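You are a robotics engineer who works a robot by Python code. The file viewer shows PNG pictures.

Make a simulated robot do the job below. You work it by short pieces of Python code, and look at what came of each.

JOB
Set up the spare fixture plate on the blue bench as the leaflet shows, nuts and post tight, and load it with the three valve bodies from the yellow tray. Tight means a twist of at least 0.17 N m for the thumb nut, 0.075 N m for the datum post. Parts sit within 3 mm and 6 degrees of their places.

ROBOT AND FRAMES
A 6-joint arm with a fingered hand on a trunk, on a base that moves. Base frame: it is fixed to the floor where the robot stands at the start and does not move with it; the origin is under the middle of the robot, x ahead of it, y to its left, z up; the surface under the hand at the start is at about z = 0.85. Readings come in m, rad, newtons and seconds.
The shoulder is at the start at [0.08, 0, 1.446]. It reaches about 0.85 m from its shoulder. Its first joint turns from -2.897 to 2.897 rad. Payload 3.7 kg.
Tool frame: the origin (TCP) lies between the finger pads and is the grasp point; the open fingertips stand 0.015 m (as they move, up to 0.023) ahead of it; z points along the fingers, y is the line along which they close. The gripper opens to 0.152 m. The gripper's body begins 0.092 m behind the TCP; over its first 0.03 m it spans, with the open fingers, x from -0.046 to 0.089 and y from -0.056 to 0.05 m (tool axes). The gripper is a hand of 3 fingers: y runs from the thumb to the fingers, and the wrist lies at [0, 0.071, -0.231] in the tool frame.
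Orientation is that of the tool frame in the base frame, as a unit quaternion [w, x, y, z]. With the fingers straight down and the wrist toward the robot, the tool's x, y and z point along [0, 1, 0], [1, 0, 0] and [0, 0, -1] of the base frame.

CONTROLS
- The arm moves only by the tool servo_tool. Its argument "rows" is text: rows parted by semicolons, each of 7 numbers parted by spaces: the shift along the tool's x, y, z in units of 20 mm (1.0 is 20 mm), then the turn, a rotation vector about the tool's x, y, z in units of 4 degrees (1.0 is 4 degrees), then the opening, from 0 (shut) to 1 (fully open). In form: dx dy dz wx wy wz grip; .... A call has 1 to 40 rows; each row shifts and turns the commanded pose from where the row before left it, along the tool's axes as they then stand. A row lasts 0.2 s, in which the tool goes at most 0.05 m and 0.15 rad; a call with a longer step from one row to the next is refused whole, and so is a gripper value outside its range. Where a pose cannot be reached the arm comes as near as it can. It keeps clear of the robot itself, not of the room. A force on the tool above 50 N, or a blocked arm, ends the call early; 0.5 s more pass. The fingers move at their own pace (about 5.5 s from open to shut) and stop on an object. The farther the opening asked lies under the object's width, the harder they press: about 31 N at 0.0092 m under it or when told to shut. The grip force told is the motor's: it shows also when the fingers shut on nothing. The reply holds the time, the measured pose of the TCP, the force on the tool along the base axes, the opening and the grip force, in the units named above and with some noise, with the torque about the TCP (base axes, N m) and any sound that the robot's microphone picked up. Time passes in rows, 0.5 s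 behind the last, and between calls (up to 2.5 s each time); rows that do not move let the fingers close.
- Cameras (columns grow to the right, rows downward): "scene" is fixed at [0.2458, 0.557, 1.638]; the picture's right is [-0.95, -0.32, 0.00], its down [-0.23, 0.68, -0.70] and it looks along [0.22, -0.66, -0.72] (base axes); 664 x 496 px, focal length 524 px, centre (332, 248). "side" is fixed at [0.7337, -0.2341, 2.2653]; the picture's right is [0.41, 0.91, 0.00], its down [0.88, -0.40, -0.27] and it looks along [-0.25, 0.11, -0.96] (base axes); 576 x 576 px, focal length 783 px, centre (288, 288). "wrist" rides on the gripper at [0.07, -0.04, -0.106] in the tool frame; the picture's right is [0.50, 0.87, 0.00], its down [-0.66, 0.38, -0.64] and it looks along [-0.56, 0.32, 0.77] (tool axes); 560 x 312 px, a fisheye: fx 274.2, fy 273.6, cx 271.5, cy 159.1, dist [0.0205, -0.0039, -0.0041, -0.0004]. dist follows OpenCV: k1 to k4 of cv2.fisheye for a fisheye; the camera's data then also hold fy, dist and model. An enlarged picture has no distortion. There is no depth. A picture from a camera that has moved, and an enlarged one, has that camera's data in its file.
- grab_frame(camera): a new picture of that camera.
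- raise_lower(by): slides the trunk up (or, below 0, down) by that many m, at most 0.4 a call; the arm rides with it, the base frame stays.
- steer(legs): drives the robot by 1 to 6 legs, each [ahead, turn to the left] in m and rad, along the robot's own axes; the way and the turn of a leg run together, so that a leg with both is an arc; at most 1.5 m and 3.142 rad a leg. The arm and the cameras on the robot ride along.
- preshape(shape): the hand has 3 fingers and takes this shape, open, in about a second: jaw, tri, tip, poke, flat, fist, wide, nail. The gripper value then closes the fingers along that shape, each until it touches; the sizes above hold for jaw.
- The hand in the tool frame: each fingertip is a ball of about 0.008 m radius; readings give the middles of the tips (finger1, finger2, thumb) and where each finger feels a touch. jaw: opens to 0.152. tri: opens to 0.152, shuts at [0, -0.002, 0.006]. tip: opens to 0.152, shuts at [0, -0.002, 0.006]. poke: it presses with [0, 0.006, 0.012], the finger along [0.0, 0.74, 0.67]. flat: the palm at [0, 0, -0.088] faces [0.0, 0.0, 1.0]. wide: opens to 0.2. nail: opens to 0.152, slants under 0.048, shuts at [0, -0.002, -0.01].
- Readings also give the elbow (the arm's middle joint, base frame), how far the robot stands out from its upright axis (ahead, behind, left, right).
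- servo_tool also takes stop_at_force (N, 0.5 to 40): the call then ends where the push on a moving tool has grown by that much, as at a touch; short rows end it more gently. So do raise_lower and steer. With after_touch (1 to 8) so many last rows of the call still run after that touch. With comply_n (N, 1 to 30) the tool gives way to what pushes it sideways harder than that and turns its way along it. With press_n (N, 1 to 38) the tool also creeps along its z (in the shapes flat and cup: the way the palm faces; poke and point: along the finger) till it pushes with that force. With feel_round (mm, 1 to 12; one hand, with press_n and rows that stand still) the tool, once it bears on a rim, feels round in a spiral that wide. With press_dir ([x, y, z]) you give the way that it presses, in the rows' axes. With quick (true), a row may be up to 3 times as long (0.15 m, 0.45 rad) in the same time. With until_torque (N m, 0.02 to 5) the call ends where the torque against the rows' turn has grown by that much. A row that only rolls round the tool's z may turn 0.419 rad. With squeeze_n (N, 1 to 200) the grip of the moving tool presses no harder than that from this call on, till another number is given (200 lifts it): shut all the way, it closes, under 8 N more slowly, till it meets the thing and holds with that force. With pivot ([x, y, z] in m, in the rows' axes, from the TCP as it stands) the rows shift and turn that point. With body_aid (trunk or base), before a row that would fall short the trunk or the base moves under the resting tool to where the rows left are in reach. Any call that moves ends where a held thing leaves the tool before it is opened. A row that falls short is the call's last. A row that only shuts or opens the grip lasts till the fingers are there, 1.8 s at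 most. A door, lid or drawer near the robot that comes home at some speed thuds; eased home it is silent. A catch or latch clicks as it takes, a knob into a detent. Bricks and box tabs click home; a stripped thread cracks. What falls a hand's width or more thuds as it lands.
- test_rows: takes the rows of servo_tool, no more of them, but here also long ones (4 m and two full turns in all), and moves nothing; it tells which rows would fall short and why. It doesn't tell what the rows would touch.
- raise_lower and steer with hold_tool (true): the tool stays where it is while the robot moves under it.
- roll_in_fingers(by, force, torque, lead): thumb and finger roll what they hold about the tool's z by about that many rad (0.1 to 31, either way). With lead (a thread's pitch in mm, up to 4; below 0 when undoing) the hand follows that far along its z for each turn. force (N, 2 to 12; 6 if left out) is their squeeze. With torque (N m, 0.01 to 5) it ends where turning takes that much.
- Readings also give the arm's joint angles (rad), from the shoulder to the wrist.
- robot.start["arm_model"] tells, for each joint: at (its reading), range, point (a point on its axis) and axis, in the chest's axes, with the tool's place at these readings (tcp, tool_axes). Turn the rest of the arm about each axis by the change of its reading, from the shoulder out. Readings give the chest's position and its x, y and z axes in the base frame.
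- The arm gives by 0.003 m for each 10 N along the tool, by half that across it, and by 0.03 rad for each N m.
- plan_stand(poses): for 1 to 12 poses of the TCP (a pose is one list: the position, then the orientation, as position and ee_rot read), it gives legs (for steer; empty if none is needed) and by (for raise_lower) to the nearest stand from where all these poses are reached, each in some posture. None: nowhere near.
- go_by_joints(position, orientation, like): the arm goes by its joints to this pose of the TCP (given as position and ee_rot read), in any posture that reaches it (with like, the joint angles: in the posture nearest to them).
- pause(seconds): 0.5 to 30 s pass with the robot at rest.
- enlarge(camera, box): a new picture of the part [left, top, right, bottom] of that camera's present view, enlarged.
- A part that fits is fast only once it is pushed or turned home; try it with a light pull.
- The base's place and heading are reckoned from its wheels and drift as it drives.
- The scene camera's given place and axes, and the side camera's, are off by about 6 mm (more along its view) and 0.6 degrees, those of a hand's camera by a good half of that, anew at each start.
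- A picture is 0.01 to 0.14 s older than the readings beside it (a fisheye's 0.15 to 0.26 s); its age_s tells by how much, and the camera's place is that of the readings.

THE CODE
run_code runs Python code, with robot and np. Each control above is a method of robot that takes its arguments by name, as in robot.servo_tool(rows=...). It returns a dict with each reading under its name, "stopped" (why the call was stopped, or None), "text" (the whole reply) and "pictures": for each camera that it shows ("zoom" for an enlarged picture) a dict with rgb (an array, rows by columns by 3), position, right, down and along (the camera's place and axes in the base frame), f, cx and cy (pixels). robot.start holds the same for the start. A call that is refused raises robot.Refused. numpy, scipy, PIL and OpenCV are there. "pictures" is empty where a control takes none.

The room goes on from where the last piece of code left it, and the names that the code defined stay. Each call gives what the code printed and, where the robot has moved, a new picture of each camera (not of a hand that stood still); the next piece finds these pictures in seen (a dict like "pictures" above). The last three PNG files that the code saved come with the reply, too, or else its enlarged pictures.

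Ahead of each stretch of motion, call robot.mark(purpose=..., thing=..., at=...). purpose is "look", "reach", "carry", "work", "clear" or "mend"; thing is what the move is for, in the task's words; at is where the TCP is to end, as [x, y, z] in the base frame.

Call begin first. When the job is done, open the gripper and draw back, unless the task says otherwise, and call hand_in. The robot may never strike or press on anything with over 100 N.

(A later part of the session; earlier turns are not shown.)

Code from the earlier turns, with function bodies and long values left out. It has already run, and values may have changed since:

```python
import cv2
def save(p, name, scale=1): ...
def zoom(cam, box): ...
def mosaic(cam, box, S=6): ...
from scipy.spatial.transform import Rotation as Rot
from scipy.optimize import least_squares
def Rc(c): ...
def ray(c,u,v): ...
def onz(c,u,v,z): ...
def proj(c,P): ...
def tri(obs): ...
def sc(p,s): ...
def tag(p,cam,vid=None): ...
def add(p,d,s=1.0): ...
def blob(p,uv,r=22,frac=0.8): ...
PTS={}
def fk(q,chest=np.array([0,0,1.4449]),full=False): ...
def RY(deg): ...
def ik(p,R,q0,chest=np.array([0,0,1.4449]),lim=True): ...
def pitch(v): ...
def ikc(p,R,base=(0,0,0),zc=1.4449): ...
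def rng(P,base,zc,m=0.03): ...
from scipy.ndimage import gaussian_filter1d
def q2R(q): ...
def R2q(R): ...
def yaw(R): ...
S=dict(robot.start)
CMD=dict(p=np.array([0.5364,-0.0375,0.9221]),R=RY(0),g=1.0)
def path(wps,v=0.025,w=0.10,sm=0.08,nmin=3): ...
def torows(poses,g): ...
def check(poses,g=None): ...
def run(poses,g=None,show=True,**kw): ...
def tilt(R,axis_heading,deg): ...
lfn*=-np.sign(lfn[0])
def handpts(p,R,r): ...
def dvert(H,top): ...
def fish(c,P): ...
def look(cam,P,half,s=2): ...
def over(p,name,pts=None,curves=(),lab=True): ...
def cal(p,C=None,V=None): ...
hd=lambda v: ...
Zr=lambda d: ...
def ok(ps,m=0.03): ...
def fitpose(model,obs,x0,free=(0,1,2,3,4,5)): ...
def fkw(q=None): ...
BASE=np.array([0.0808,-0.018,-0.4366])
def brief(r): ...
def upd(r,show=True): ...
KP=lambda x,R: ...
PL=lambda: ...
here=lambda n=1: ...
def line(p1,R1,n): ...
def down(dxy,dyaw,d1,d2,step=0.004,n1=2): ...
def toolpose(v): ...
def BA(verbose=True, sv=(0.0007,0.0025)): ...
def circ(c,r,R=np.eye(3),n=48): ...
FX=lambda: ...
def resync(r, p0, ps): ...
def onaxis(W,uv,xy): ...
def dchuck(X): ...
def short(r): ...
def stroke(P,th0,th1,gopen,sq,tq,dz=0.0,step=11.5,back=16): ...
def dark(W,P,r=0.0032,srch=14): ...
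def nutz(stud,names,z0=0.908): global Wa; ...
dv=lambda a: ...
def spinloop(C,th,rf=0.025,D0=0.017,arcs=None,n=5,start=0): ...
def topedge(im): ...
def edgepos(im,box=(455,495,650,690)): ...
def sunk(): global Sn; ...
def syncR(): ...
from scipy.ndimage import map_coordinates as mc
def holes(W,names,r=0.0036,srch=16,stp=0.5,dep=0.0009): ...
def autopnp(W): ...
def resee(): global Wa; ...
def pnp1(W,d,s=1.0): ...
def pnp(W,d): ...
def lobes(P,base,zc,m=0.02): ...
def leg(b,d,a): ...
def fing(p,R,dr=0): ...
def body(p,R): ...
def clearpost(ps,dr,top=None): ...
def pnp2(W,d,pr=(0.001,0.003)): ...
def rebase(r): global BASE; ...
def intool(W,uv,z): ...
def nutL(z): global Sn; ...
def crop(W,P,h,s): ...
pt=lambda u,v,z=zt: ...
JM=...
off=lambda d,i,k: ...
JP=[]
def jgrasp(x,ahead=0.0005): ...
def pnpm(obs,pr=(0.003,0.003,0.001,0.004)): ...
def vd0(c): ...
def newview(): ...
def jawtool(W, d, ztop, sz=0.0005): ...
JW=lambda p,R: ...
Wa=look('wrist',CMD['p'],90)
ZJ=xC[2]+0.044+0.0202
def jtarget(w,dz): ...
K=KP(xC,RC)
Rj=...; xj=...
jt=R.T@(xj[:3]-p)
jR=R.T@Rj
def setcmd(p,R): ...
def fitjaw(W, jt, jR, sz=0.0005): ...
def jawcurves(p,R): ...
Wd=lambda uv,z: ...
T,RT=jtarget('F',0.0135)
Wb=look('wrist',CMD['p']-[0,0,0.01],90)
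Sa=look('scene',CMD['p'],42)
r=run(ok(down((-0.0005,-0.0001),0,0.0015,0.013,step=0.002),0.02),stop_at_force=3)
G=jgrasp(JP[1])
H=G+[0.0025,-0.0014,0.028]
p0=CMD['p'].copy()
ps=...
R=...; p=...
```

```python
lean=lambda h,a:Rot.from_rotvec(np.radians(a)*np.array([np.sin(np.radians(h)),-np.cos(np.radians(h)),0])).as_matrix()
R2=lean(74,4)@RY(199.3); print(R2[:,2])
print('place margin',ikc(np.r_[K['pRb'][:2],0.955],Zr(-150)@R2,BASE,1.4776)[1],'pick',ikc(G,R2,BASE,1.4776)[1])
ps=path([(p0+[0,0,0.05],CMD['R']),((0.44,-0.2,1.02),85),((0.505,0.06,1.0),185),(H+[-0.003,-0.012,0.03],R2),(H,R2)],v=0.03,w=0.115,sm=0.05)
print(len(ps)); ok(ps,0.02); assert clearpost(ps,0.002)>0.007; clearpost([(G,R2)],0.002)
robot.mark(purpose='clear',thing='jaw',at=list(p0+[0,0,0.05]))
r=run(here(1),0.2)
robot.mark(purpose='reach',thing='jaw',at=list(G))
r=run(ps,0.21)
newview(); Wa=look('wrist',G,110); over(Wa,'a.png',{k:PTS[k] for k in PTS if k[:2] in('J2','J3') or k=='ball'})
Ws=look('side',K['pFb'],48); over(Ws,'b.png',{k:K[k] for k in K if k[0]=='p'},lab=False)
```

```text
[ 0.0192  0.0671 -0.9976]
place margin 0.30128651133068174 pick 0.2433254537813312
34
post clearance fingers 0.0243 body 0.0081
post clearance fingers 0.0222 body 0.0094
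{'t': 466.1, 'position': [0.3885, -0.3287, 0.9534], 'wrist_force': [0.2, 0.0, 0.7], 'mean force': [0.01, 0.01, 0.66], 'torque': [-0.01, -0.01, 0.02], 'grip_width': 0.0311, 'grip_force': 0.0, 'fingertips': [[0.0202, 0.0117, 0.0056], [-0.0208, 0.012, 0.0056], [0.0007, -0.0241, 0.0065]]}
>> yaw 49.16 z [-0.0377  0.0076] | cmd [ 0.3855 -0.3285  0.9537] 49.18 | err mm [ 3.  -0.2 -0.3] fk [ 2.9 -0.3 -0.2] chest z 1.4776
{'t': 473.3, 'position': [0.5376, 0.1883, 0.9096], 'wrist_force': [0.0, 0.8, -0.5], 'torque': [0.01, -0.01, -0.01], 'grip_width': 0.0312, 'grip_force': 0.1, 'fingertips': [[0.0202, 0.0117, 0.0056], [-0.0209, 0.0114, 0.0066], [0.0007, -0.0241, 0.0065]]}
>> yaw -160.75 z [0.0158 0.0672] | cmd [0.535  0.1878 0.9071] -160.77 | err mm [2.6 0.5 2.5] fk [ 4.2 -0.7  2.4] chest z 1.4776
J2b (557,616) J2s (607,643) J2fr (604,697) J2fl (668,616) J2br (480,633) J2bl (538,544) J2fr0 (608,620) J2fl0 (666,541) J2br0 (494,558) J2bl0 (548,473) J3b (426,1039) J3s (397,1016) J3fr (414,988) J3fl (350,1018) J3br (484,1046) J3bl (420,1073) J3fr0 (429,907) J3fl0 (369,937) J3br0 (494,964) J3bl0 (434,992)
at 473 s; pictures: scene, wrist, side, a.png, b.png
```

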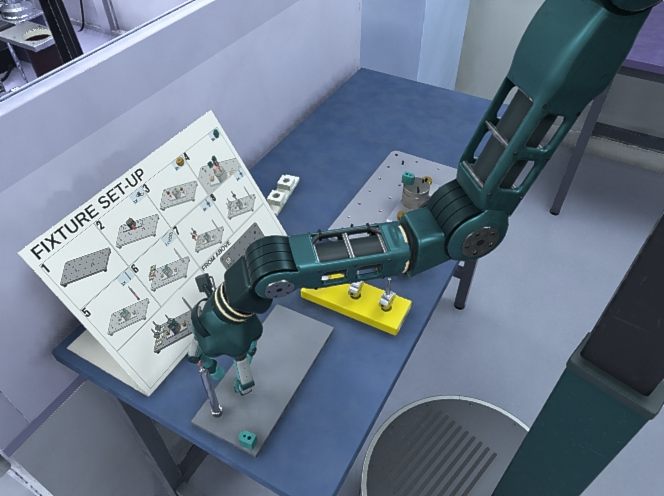

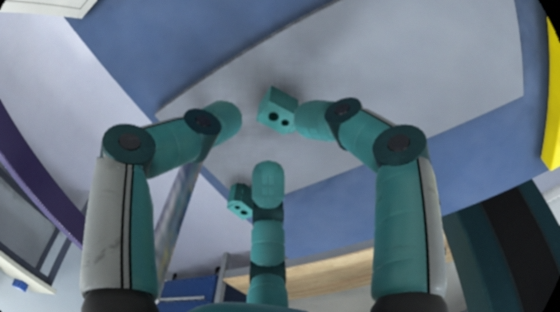

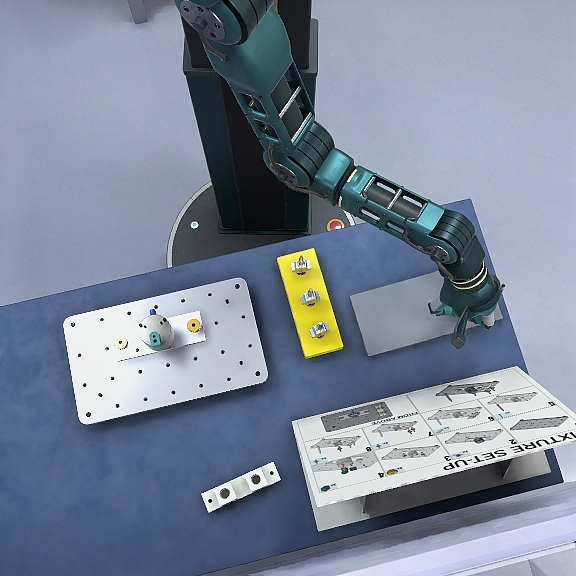

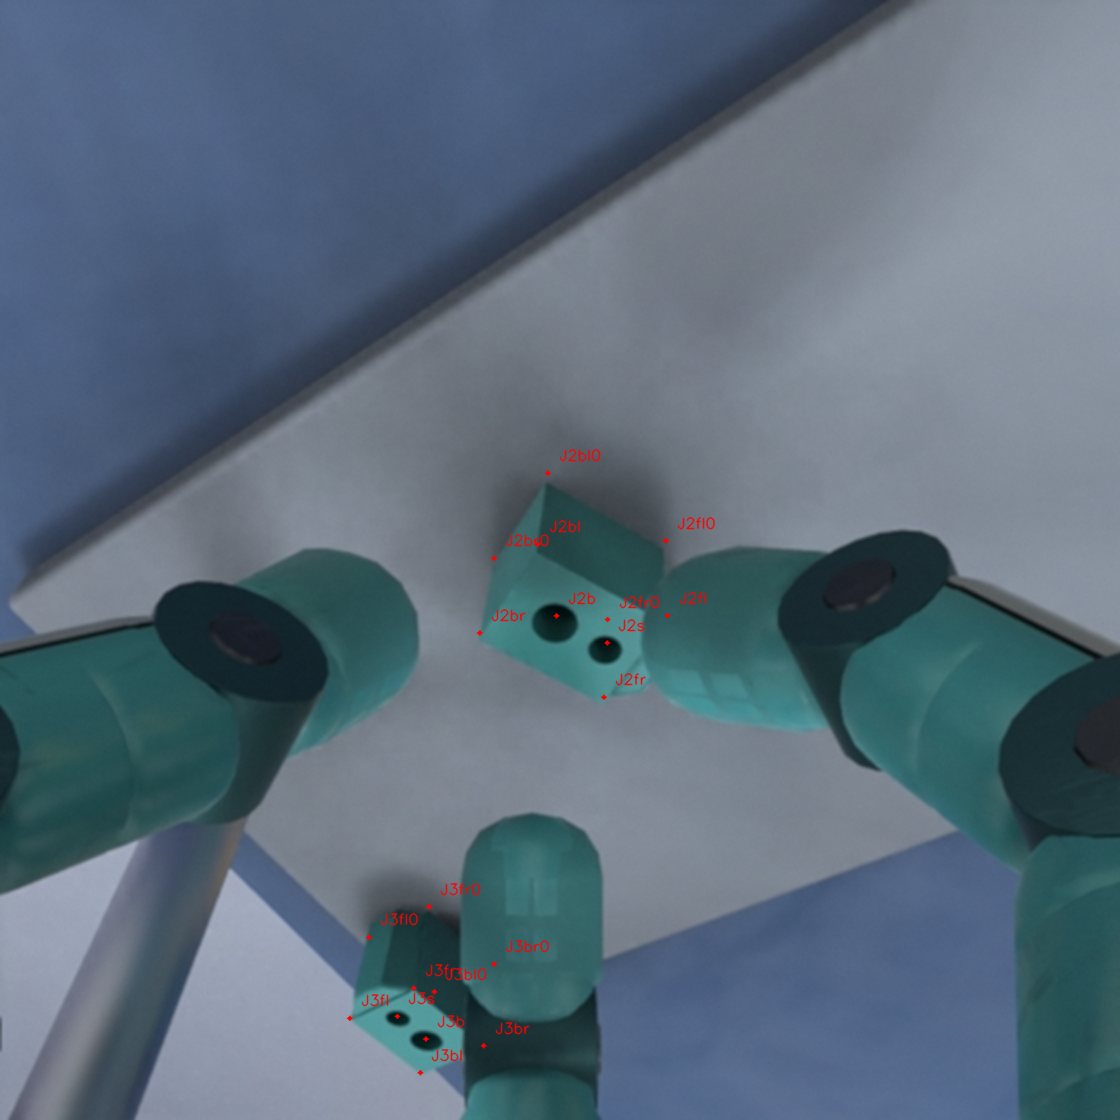

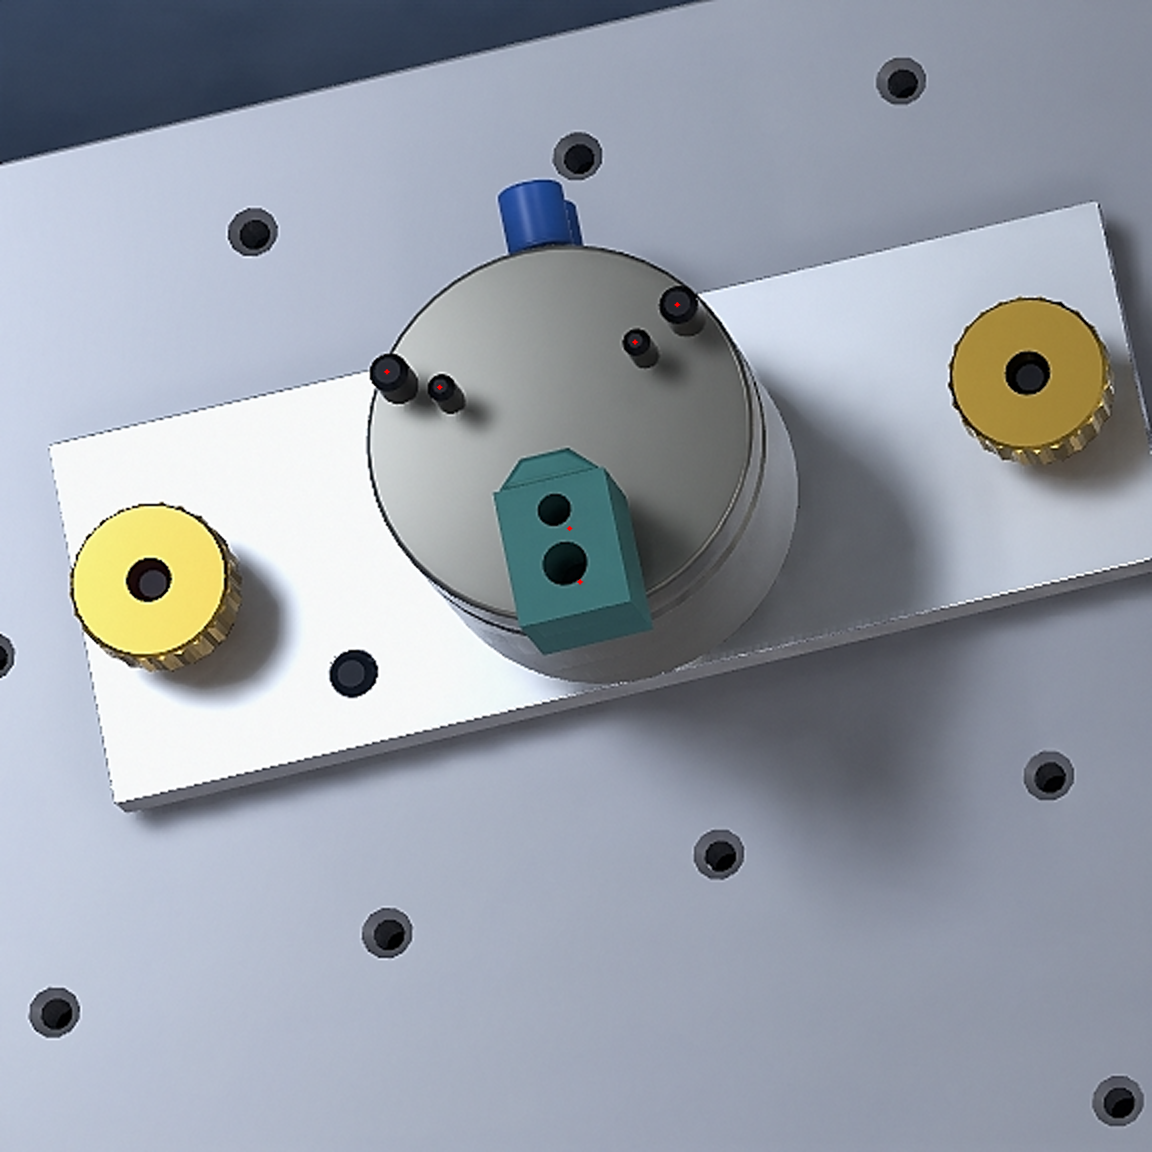

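```python
d={'J2b':dark(Wa,PTS['J2b'],0.0031),'J2s':dark(Wa,PTS['J2s'],0.0023),'J3b':dark(Wa,PTS['J3b'],0.0031),'J3s':dark(Wa,PTS['J3s'],0.0023),'J2bl0':(547,483),'J2br':(479,639)}
print(d)
p,R=pnpm([(Wa,d)])
off=CMD['p']-p; off[2]=max(off[2],-0.0015); print(off)
ps=line(G+off+[0,0,0.02],R2,2)+[(G+off+[0,0,z],R2) for z in (0.014,0.008,0.003,0,0)]
r=run(ok(ps,0.02),0.2,stop_at_force=4); resync(r,None,None)
newview(); Wa=look('wrist',G,110); over(Wa,'a.png',{k:PTS[k] for k in PTS if k[:2] in('J2','J3') or k=='ball'})
```

```text
{'J2b': array([554.8708, 623.4057]), 'J2s': array([605.1527, 650.2328]), 'J3b': array([ 426.4719, 1041.0558]), 'J3s': array([ 398.2348, 1018.8583]), 'J2bl0': (547, 483), 'J2br': (479, 639)}
res [ 0.2  0.   0.1 -0.1  0.   0.1 -0.  -0.2 -0.5 -1.   0.1  1.2] tool [0.5349 0.1894 0.9104] [0.0191 0.0684] -160.7 vs cmd [-0.1  1.6  3.3] vs reading [-2.7  1.1  0.8]
[ 0.0001 -0.0016 -0.0015]
{'t': 474.9, 'position': [0.5355, 0.1883, 0.8806], 'wrist_force': [-0.2, -0.7, -0.6], 'torque': [0.01, -0.03, 0.05], 'grip_width': 0.0305, 'grip_force': 0.0, 'fingertips': [[0.0202, 0.0117, 0.0056], [-0.0193, 0.0128, 0.0062], [0.0007, -0.0241, 0.0065]]}
>> yaw -160.85 z [0.0186 0.0676] | cmd [0.5326 0.1876 0.8776] -160.77 | err mm [2.9 0.7 3. ] fk [ 3.5 -1.3  2.3] chest z 1.4776
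J2b (565,586) J2s (627,617) J2fr (624,677) J2fl (699,587) J2br (472,605) J2bl (539,506) J2fr0 (632,572) J2fl0 (700,484) J2br0 (495,503) J2bl0 (556,407) J3b (428,1036) J3s (394,1012) J3fr (411,983) J3fl (339,1013) J3br (495,1043) J3bl (423,1070) J3fr0 (433,879) J3fl0 (365,911) J3br0 (510,940) J3bl0 (442,968)
at 475 s; pictures: scene, wrist, side, a.png
```

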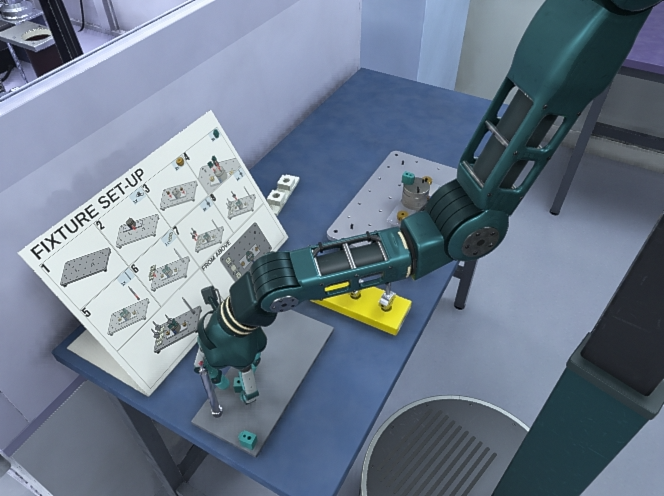

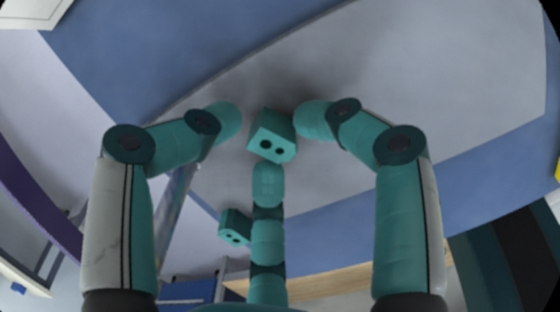

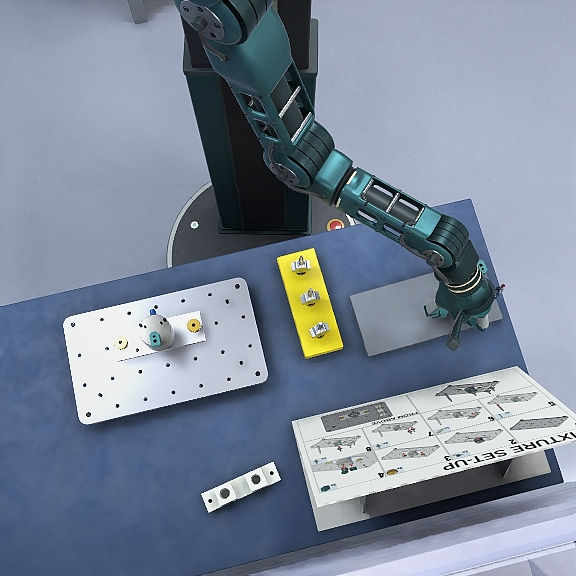

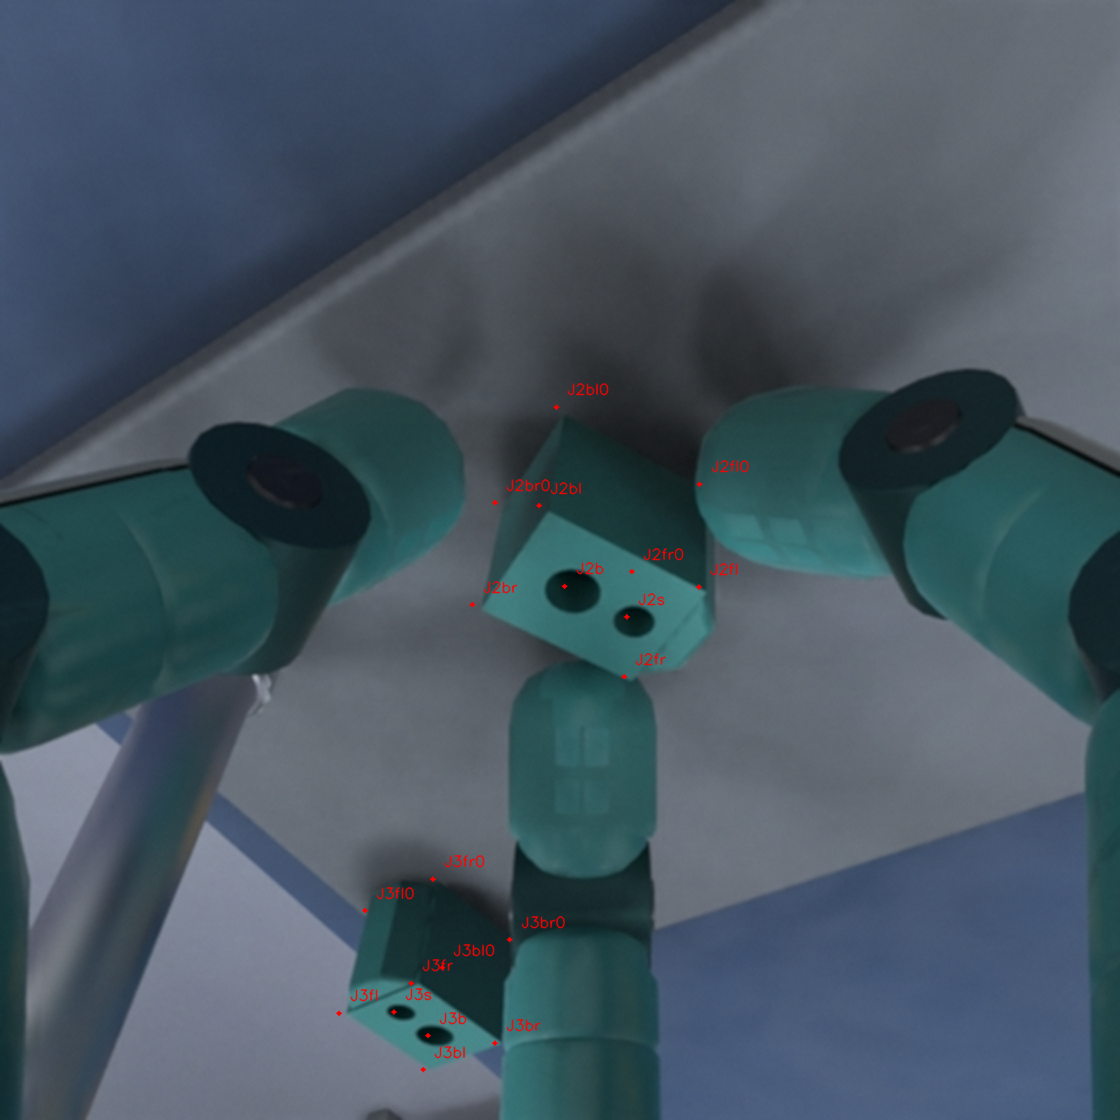

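```python
d={'J2b':dark(Wa,PTS['J2b'],0.0031),'J2s':dark(Wa,PTS['J2s'],0.0023),'J3b':dark(Wa,PTS['J3b'],0.0031),'J3s':dark(Wa,PTS['J3s'],0.0023),'J2bl0':(565,414),'J2br':(481,609),'J2bl':(549,512)}
p,R=pnpm([(Wa,d)]); print(G-p)
q=CMD['p']+np.clip(G-p,-0.002,0.002)
r=run([(q,R2)]*3,0.0,squeeze_n=8)
newview(); Wa=look('wrist',G,90); over(Wa,'a.png',{k:PTS[k] for k in PTS if k[:2] in('J2',)},lab=False)
```

```text
res [ 0.1 -0.2  0.4 -0.1  0.1  0.  -0.1 -0.1 -0.3 -0.2  0.6  0.6 -0.8 -0. ] tool [0.532  0.1893 0.8812] [0.0183 0.0699] -160.7 vs cmd [-0.6  1.7  3.6] vs reading [-3.5  1.   0.6]
[ 0.0005 -0.0001 -0.0021]
{'t': 476.0, 'position': [0.5365, 0.1868, 0.8786], 'wrist_force': [0.1, 0.1, -0.4], 'mean force': [0.05, 0.02, -0.05], 'torque': [0.0, -0.03, 0.03], 'grip_width': 0.0128, 'grip_force': 7.8, 'fingertips': [[0.0157, 0.008, 0.0068], [-0.0142, 0.0082, 0.007], [-0.0004, -0.0138, 0.0076]], 'touch': [[0.0094, 0.0092, 0.0075], [-0.0072, 0.0083, 0.0063], [0.0006, -0.0061, 0.006]]}
>> yaw -160.85 z [0.0186 0.0676] | cmd [0.5331 0.1876 0.8756] -160.77 | err mm [ 3.4 -0.8  3. ] fk [ 3.6 -0.5  2.1] chest z 1.4776
at 476 s; pictures: scene, wrist, side, a.png
```

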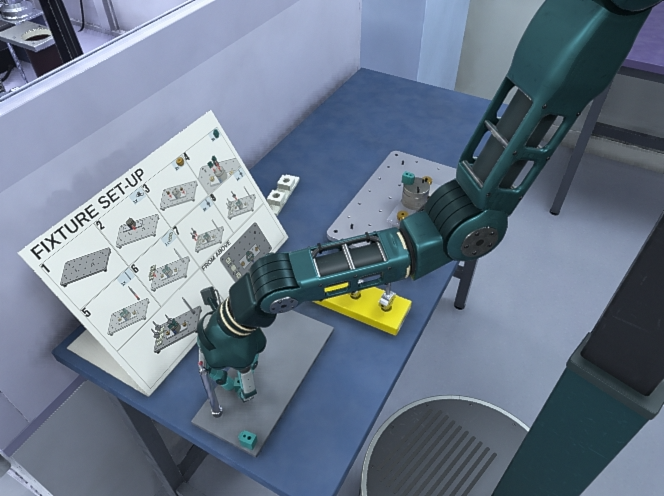

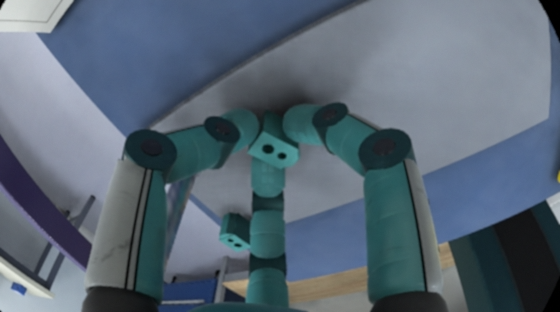

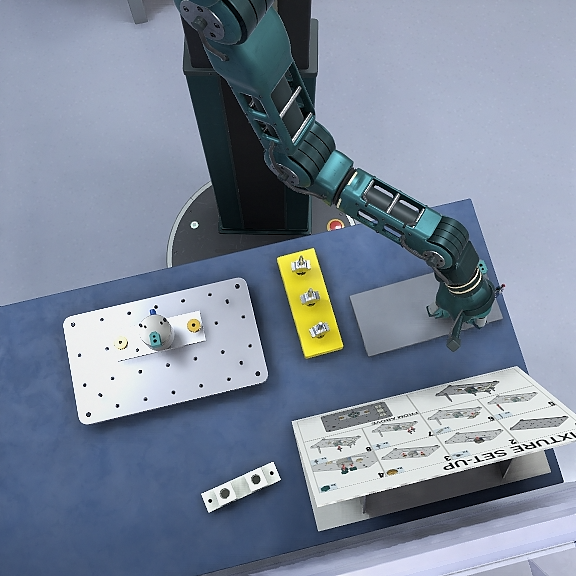

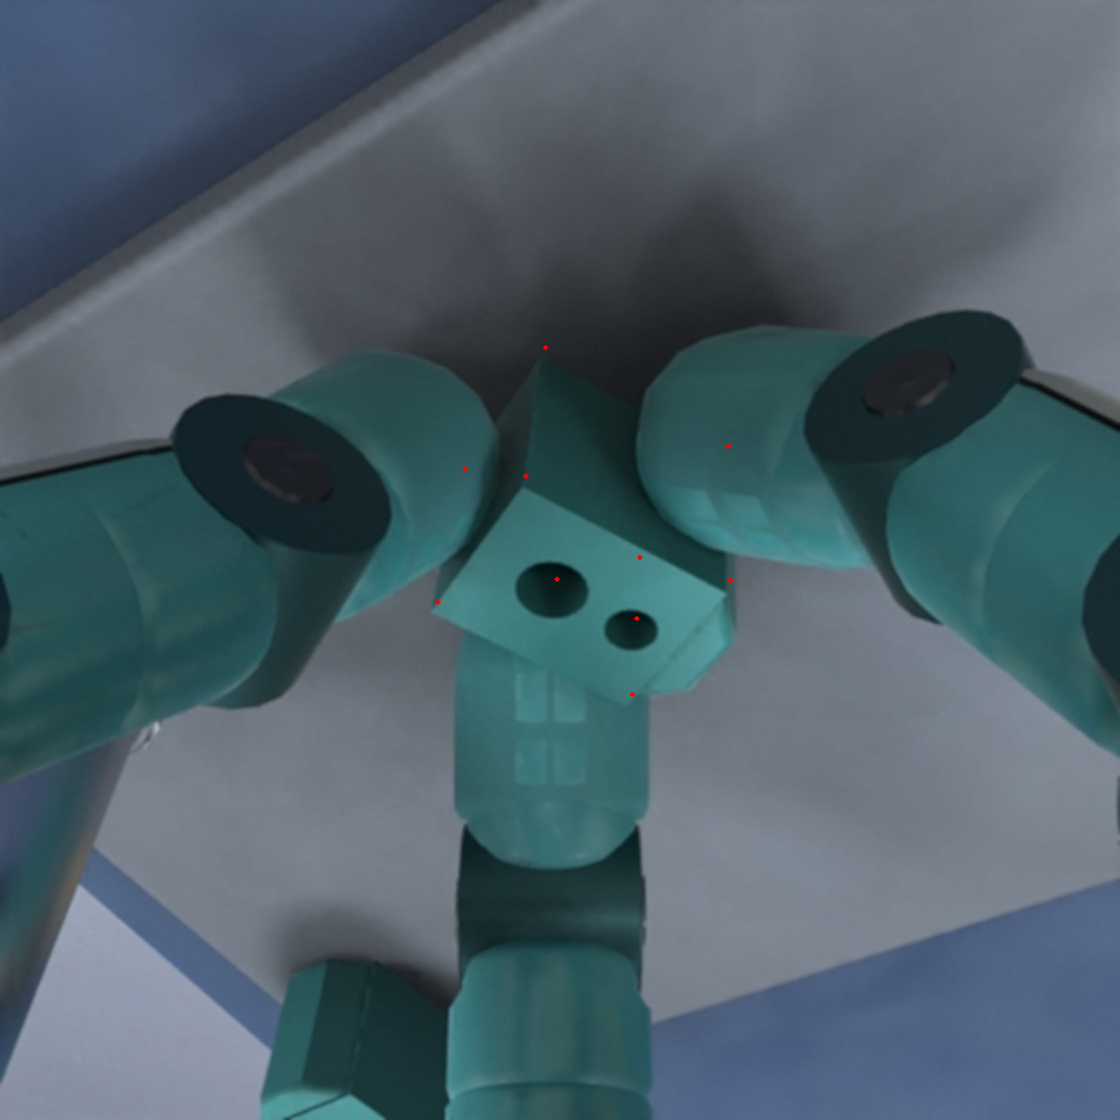

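```python
jt,jR=jawtool(Wa,dict(b=dark(Wa,PTS['J2b'],0.0031),s=dark(Wa,PTS['J2s'],0.0023),fl=(725,594),fr=(627,704),bl=(523,487),br=(431,610),bl0=(543,358)),-0.001,0.0005)
pt,Rt=jtarget('R',0.016); print(pt,yaw(Rt),Rt[:,2])
p0=CMD['p'].copy(); pt=pt+[-0.0007,0.0003,0]
ps=path([(p0+[-0.001,-0.004,0.03],R2),(p0+[-0.006,-0.03,0.075],R2),((0.49,0.05,1.015),175),((0.39,-0.2,1.025),85),(pt+[0,0,0.035],Rt),(pt,Rt)],v=0.028,w=0.115,sm=0.05); ps+=[ps[-1]]
print(len(ps)); ok(ps,0.02); assert clearpost(ps,-0.005)>0.007
robot.mark(purpose='carry',thing='jaw',at=list(pt-[0,0,0.016]))
r=run(ps)
p,R=resee(); Wb=look('wrist',p,70); over(Wb,'a.png',{**JW(p,R),**{k:K[k] for k in K if k[0]=='p'}},jawcurves(p,R),lab=False); print(JW(p,R)['b'],K['pRb']); save(Wb,'b.png')
```

```text
jaw in tool [ 0.0002  0.0004 -0.0016 90.8512 -2.5806  3.545 ] res [ 0.2 -0.7 -0.1 -0.8 -0.2 -0.5 -1.6  0.8 -0.5  0.5  1.8  0.9  0.4 -0.3 -1.2]
[ 0.3438 -0.3429  0.969 ] 50.07943129805769 [ 0.0186 -0.0741 -0.9971]
35
post clearance fingers 0.0257 body 0.0111
{'t': 483.5, 'position': [0.3439, -0.342, 0.9681], 'wrist_force': [-0.3, 0.6, -0.6], 'torque': [-0.02, 0.02, 0.0], 'grip_width': 0.0134, 'grip_force': 8.5, 'fingertips': [[0.014, 0.008, 0.0061], [-0.013, 0.008, 0.0057], [0.0001, -0.0127, 0.0041]], 'touch': [[0.009, 0.0074, 0.0055], [-0.0065, 0.0078, 0.0062], [0.0001, -0.0055, 0.0049]]}
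>> yaw 50.27 z [ 0.0161 -0.0674] | cmd [ 0.3431 -0.3426  0.969 ] 50.08 | err mm [ 0.8  0.6 -0.9] fk [ 1.2 -0.8 -1.3] chest z 1.4776
  seen tool [ 0.3423 -0.3436  0.9679] [ 0.0175 -0.0688] 50.3 vs cmd [-0.8 -0.9 -1.1] res 0.8 8
[ 0.3423 -0.343   0.9694] [ 0.3439 -0.3424  0.9442]
at 483 s; pictures: scene, wrist, side, a.png, b.png
```

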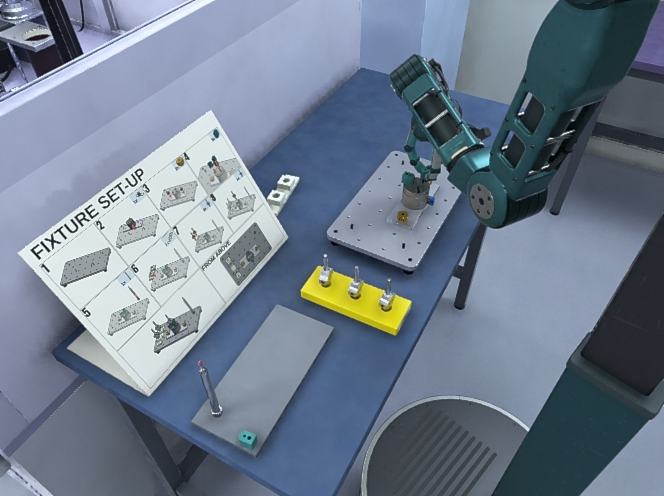

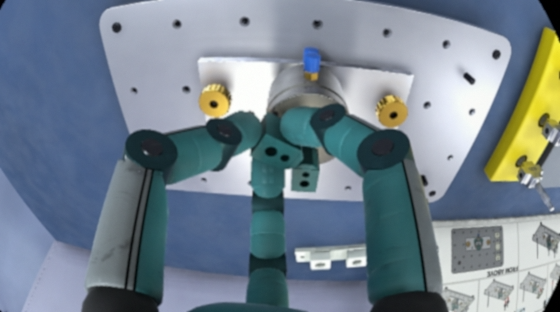

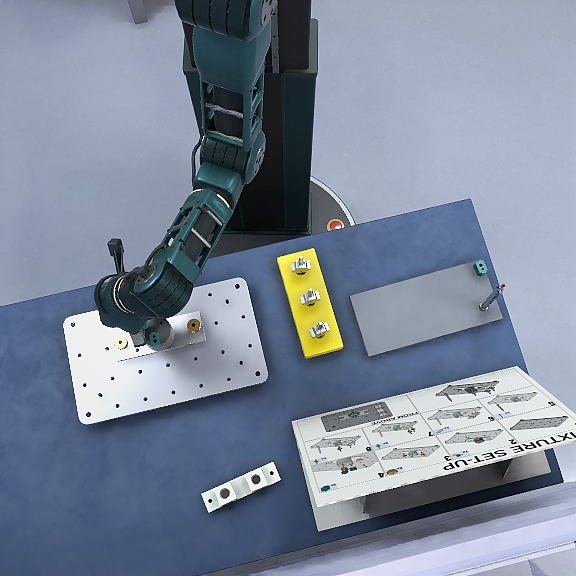

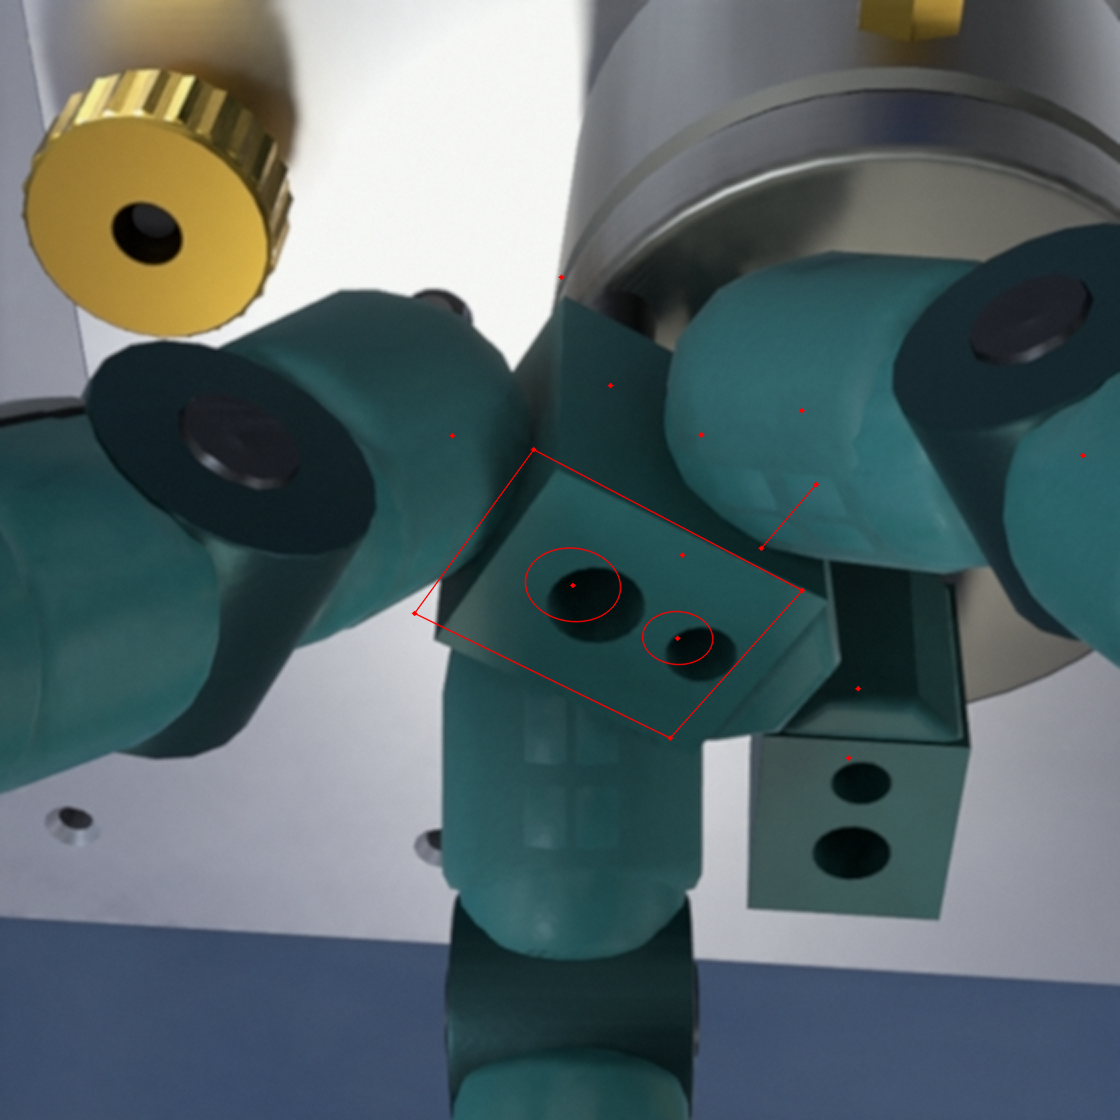

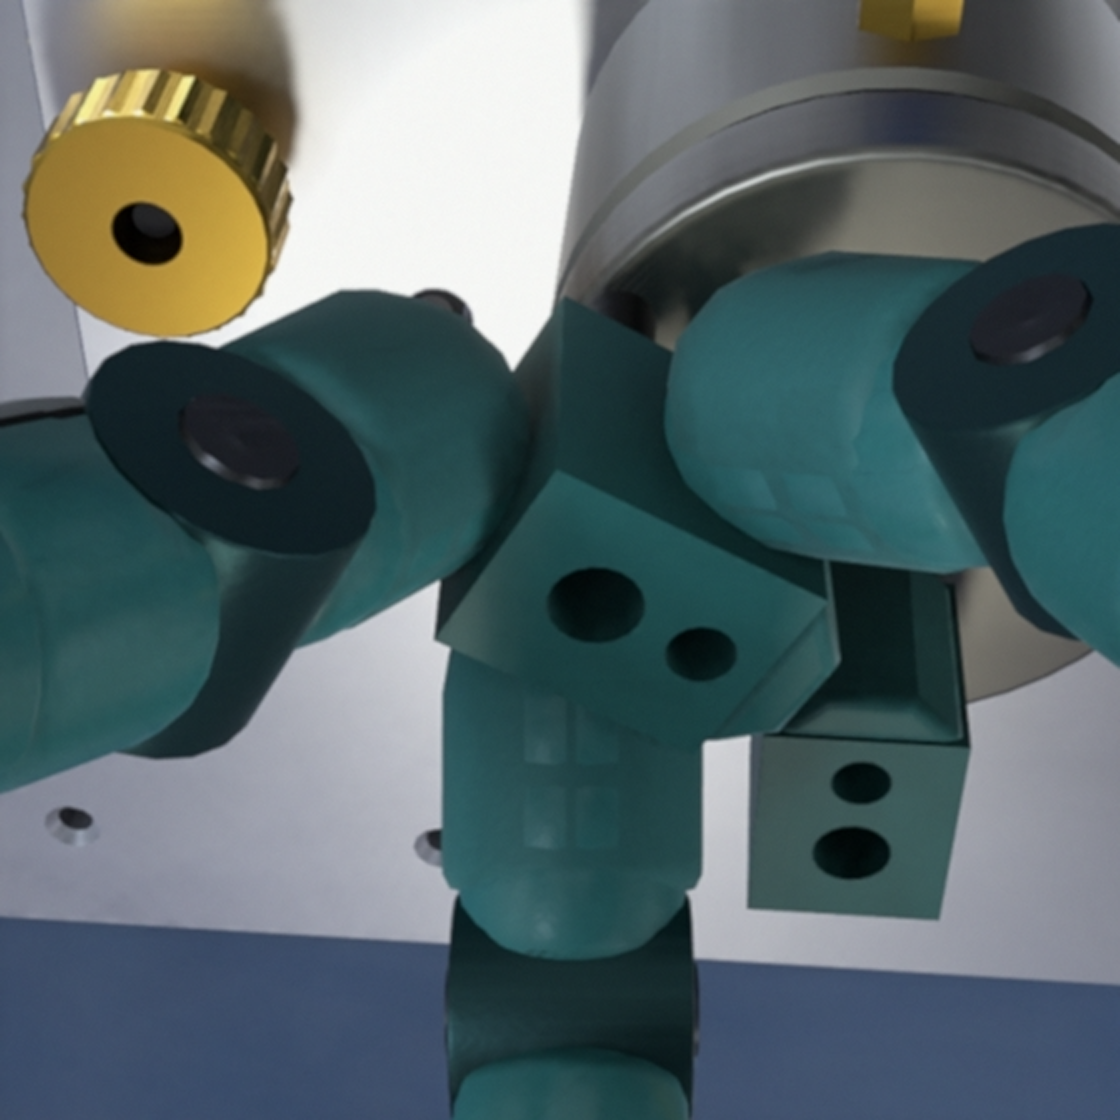

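```python
ob=dict(b=(595.5,604.5),s=(701,653.5),fl=(825,602),bl=(558,470),br=(435,637),bl0=(565,297))
for sz in (0.0003,0.001,0.003): a,b=jawtool(Wb,ob,-0.0014,sz)
jt,jR=jawtool(Wb,ob,-0.0014,0.0007)
Wc=dict(Wb); Wc['rgb']=np.uint8(255*(Wb['rgb']/255.)**0.6)
over(Wc,'a.png',{**JW(p,R)},jawcurves(p,R),lab=False)
print((R@jR)[:,2],hd((R@jR)[:,0]),p+R@(jt+jR@[0,0,-0.0202]))
pt,Rt=jtarget('R',0.012); print(pt,yaw(Rt),Rt[:,2])
```

```text
jaw in tool [-0.0001  0.0023 -0.0021 91.094   0.301   1.5406] res [ 0.2 -0.3 -1.6 -0.5 -1.1 -0.8  0.6  0.5  1.1  0.6  0.8  0.3 -2.2]
jaw in tool [ 0.0002  0.0021 -0.0025 91.0977  0.2294  1.4131] res [ 0.1 -0.1 -1.3  0.  -0.2 -0.6  0.3 -0.1  0.4  1.   0.7 -0.3 -1.1]
jaw in tool [ 0.0002  0.0021 -0.0026 91.0983  0.218   1.393 ] res [ 0.1 -0.1 -1.2  0.1 -0.  -0.6  0.3 -0.2  0.3  1.1  0.6 -0.4 -0.4]
jaw in tool [ 0.0002  0.0021 -0.0025 91.0971  0.241   1.4338] res [ 0.1 -0.1 -1.3 -0.  -0.3 -0.7  0.4 -0.   0.5  1.   0.7 -0.2 -1.5]
[0.0045 0.0561 0.9984] 49.20776154077797 [ 0.3434 -0.3428  0.95  ]
[ 0.3427 -0.3441  0.9641] 50.40827629627884 [ 0.022  -0.0127 -0.9997]
at 483 s; pictures: a.png
```

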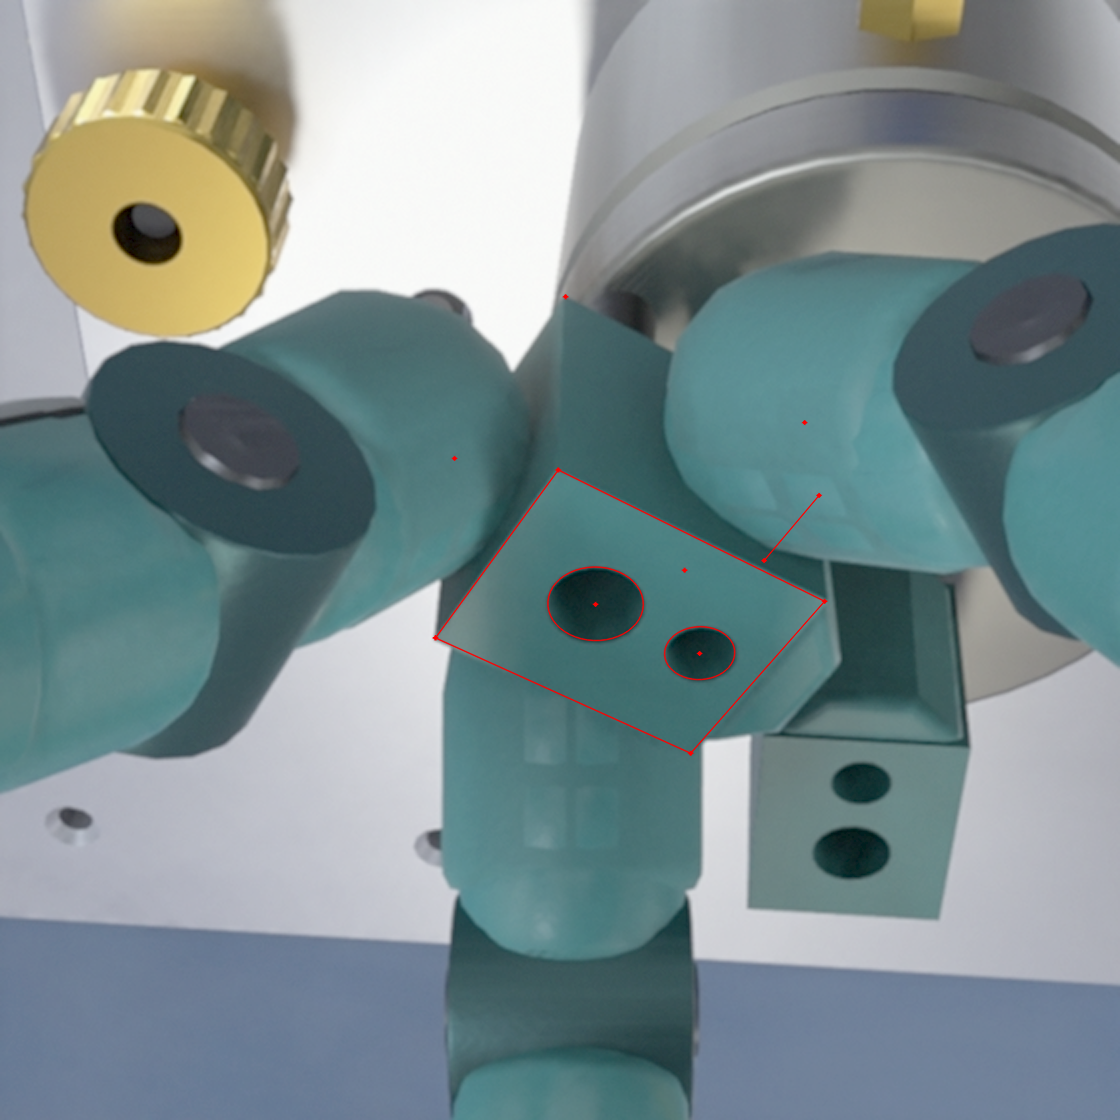

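```python
def corr(pt,Rt,p,R): return pt+(CMD['p']-p),Rt@R.T@CMD['R']
q,Rq=corr(pt,Rt,p,R); ps=line(q,Rq,3); r=run(ok(ps+ps[-1:]*2,0.02),show=False)
p,R=resee(); Wb=look('wrist',p,70); jt,jR=fitjaw(Wb,jt,jR) if False else (jt,jR)
bb=p+R@(jt+jR@[0,0,-0.0202]); print('bottom',bb,K['pRb'],(R@jR)[:,2],hd((R@jR)[:,0]))
e=dark(Wb,JW(p,R)['b'],0.0031)-proj(cal(Wb),JW(p,R)['b'])[0]; print('hole px shift',e)
dxy=K['pRb'][:2]-bb[:2]
if np.abs(e).max()<5 and np.abs(dxy).max()<0.002:
    r=run(ok(down(dxy,0,0.001,bb[2]-0.9345+0.001,step=0.002),0.02),stop_at_force=3); resync(r,None,None)
    p,R=resee(); Wb=look('wrist',p,70); print(JW(p,R)['b'],K['pRb'])
over(Wb,'a.png',JW(p,R),jawcurves(p,R),lab=False)
```

```text
seen tool [ 0.3435 -0.3435  0.9649] [ 0.0259 -0.0159] 50.3 vs cmd [-0.  -0.3 -0.3] res 0.7 10
bottom [ 0.3448 -0.3418  0.9472] [ 0.3439 -0.3424  0.9442] [-0.004   0.0032  1.    ] 49.214022402071635
hole px shift [0.75 1.  ]
{'t': 487.6, 'position': [0.345, -0.3428, 0.9532], 'wrist_force': [0.1, -0.3, 1.0], 'torque': [0.02, -0.01, 0.02], 'grip_width': 0.0133, 'grip_force': 7.9, 'fingertips': [[0.014, 0.008, 0.0061], [-0.0131, 0.0077, 0.0064], [0.0001, -0.0127, 0.0041]], 'touch': [[0.0093, 0.008, 0.0063], [-0.0071, 0.0076, 0.0059], [0.0002, -0.0062, 0.0057]]}
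  !! stopped in row 9: the force on the tool changed by as much as was asked; the commanded pose now lies on the row's line, as far along as the tool got
>> yaw 50.23 z [ 0.0243 -0.0152] | cmd [ 0.3426 -0.3438  0.9506] 50.18 | err mm [2.4 1.  2.6] fk [ 2.9 -0.5  1.3] chest z 1.4776
cmd z -> 0.9525630810903871
  seen tool [ 0.3428 -0.3442  0.952 ] [ 0.0259 -0.0163] 50.3 vs cmd [ 0.2 -0.4 -0.6] res 0.8 9
[ 0.344  -0.3425  0.9545] [ 0.3439 -0.3424  0.9442]
at 488 s; pictures: scene, wrist, side, a.png
```

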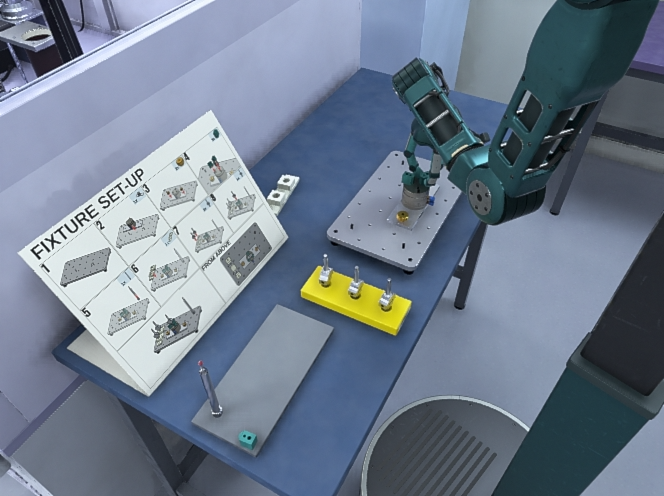

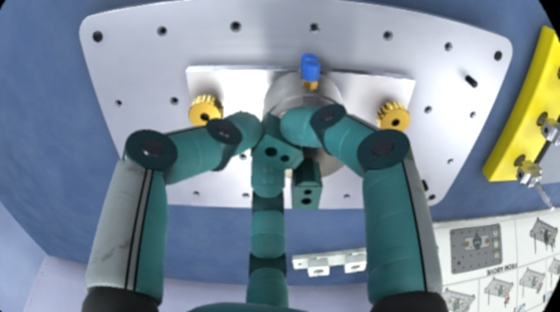

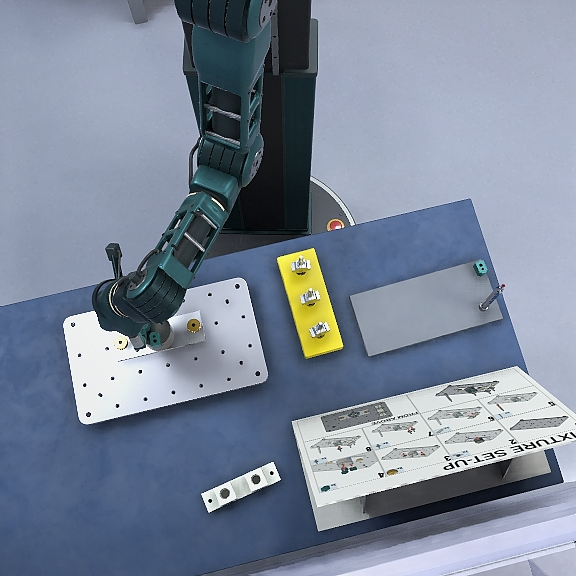

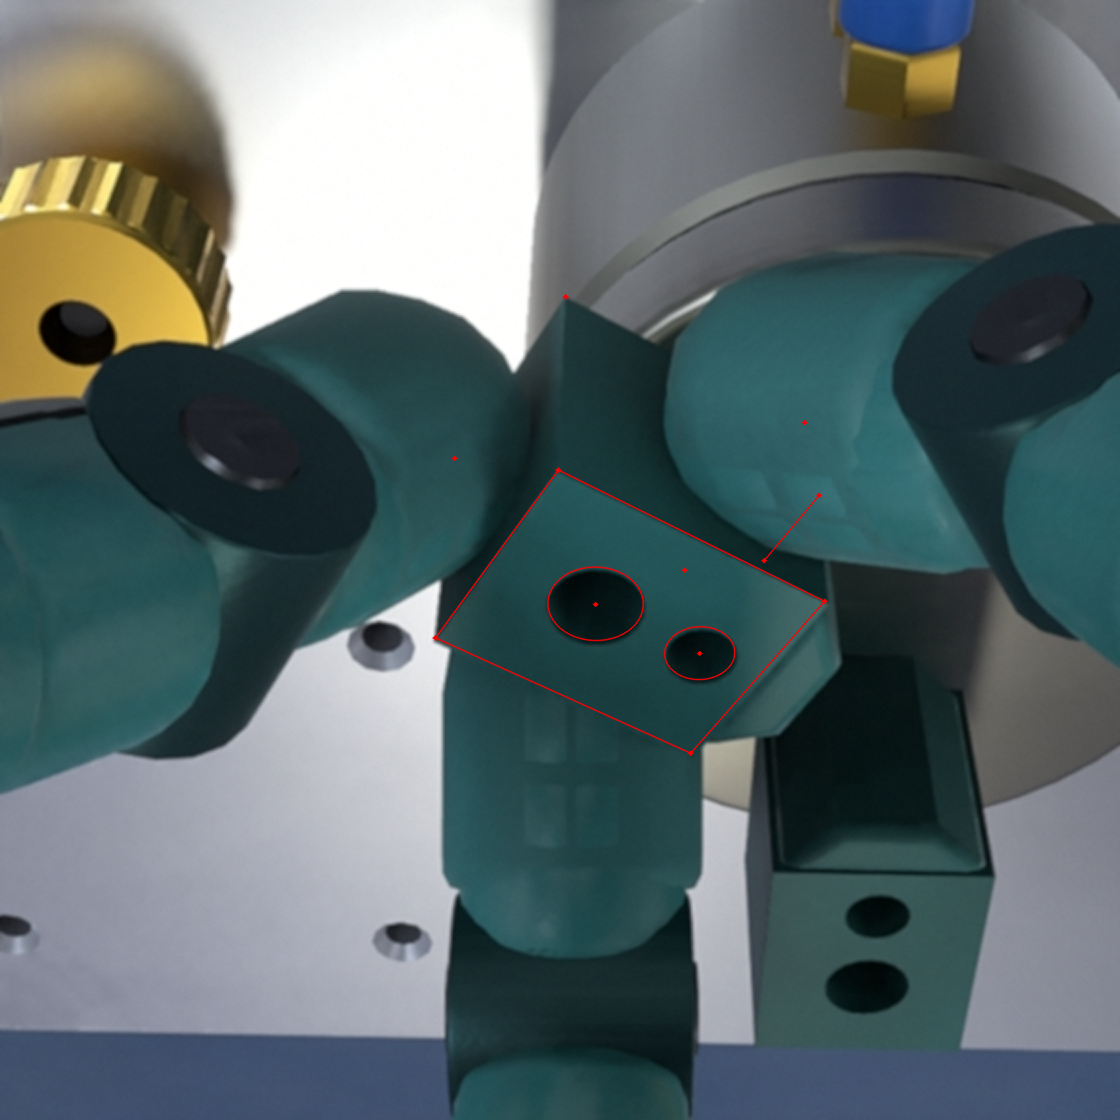

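```python
G=jgrasp(JP[2],0); H=G+[0.0003,-0.0016,0.025]; p0=CMD['p'].copy(); R3=RY(116.7)
ps=path([(p0+[0,0,0.05],CMD['R']),((0.37,-0.2,1.02),85),((0.43,0.0,1.01),122),((0.455,0.18,0.985),122),(H+[-0.005,-0.008,0.03],118),(H,R3)],v=0.03,w=0.115,sm=0.05); ps+=ps[-1:]
print(len(ps)); ok(ps,0.02); assert clearpost(ps,0.002)>0.012; clearpost([(G,R3)],0.002); print(ikc(G,R3,BASE,1.4776)[1])
robot.mark(purpose='clear',thing='jaw',at=list(p0+[0,0,0.05]))
r=run(here(1),0.185,show=False)
robot.mark(purpose='reach',thing='jaw',at=list(G))
r=run(ps,[0.185]*6+[0.21]*(len(ps)-6))
newview(); Wa=look('wrist',G,110); over(Wa,'a.png',{k:PTS[k] for k in PTS if k[:2] in('J3',) or k=='ball'})
Ws=look('side',K['pFb'],48); over(Ws,'b.png',{k:np.r_[K[k][:2],ZJ] for k in K if k[0]=='p'},lab=False)
```

```text
30
[ 0.27  0.24  0.2   0.17  0.16  0.16  0.16  0.16  0.15  0.14  0.12  0.1   0.08  0.07  0.06  0.06  0.03  0.   -0.02 -0.03 -0.03 -0.02  0.01  0.05  0.09  0.14
  0.19  0.24  0.29  0.29]
Traceback (most recent call last):
  File "code88", line 3, in <module>
    print(len(ps)); ok(ps,0.02); assert clearpost(ps,0.002)>0.012; clearpost([(G,R3)],0.002); print(ikc(G,R3,BASE,1.4776)[1])
                    ~~^^^^^^^^^
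  File "code23", line 14, in ok
    assert min(mg)>m
           ^^^^^^^^^
AssertionError
at 488 s; pictures: none, as the robot has not moved
```

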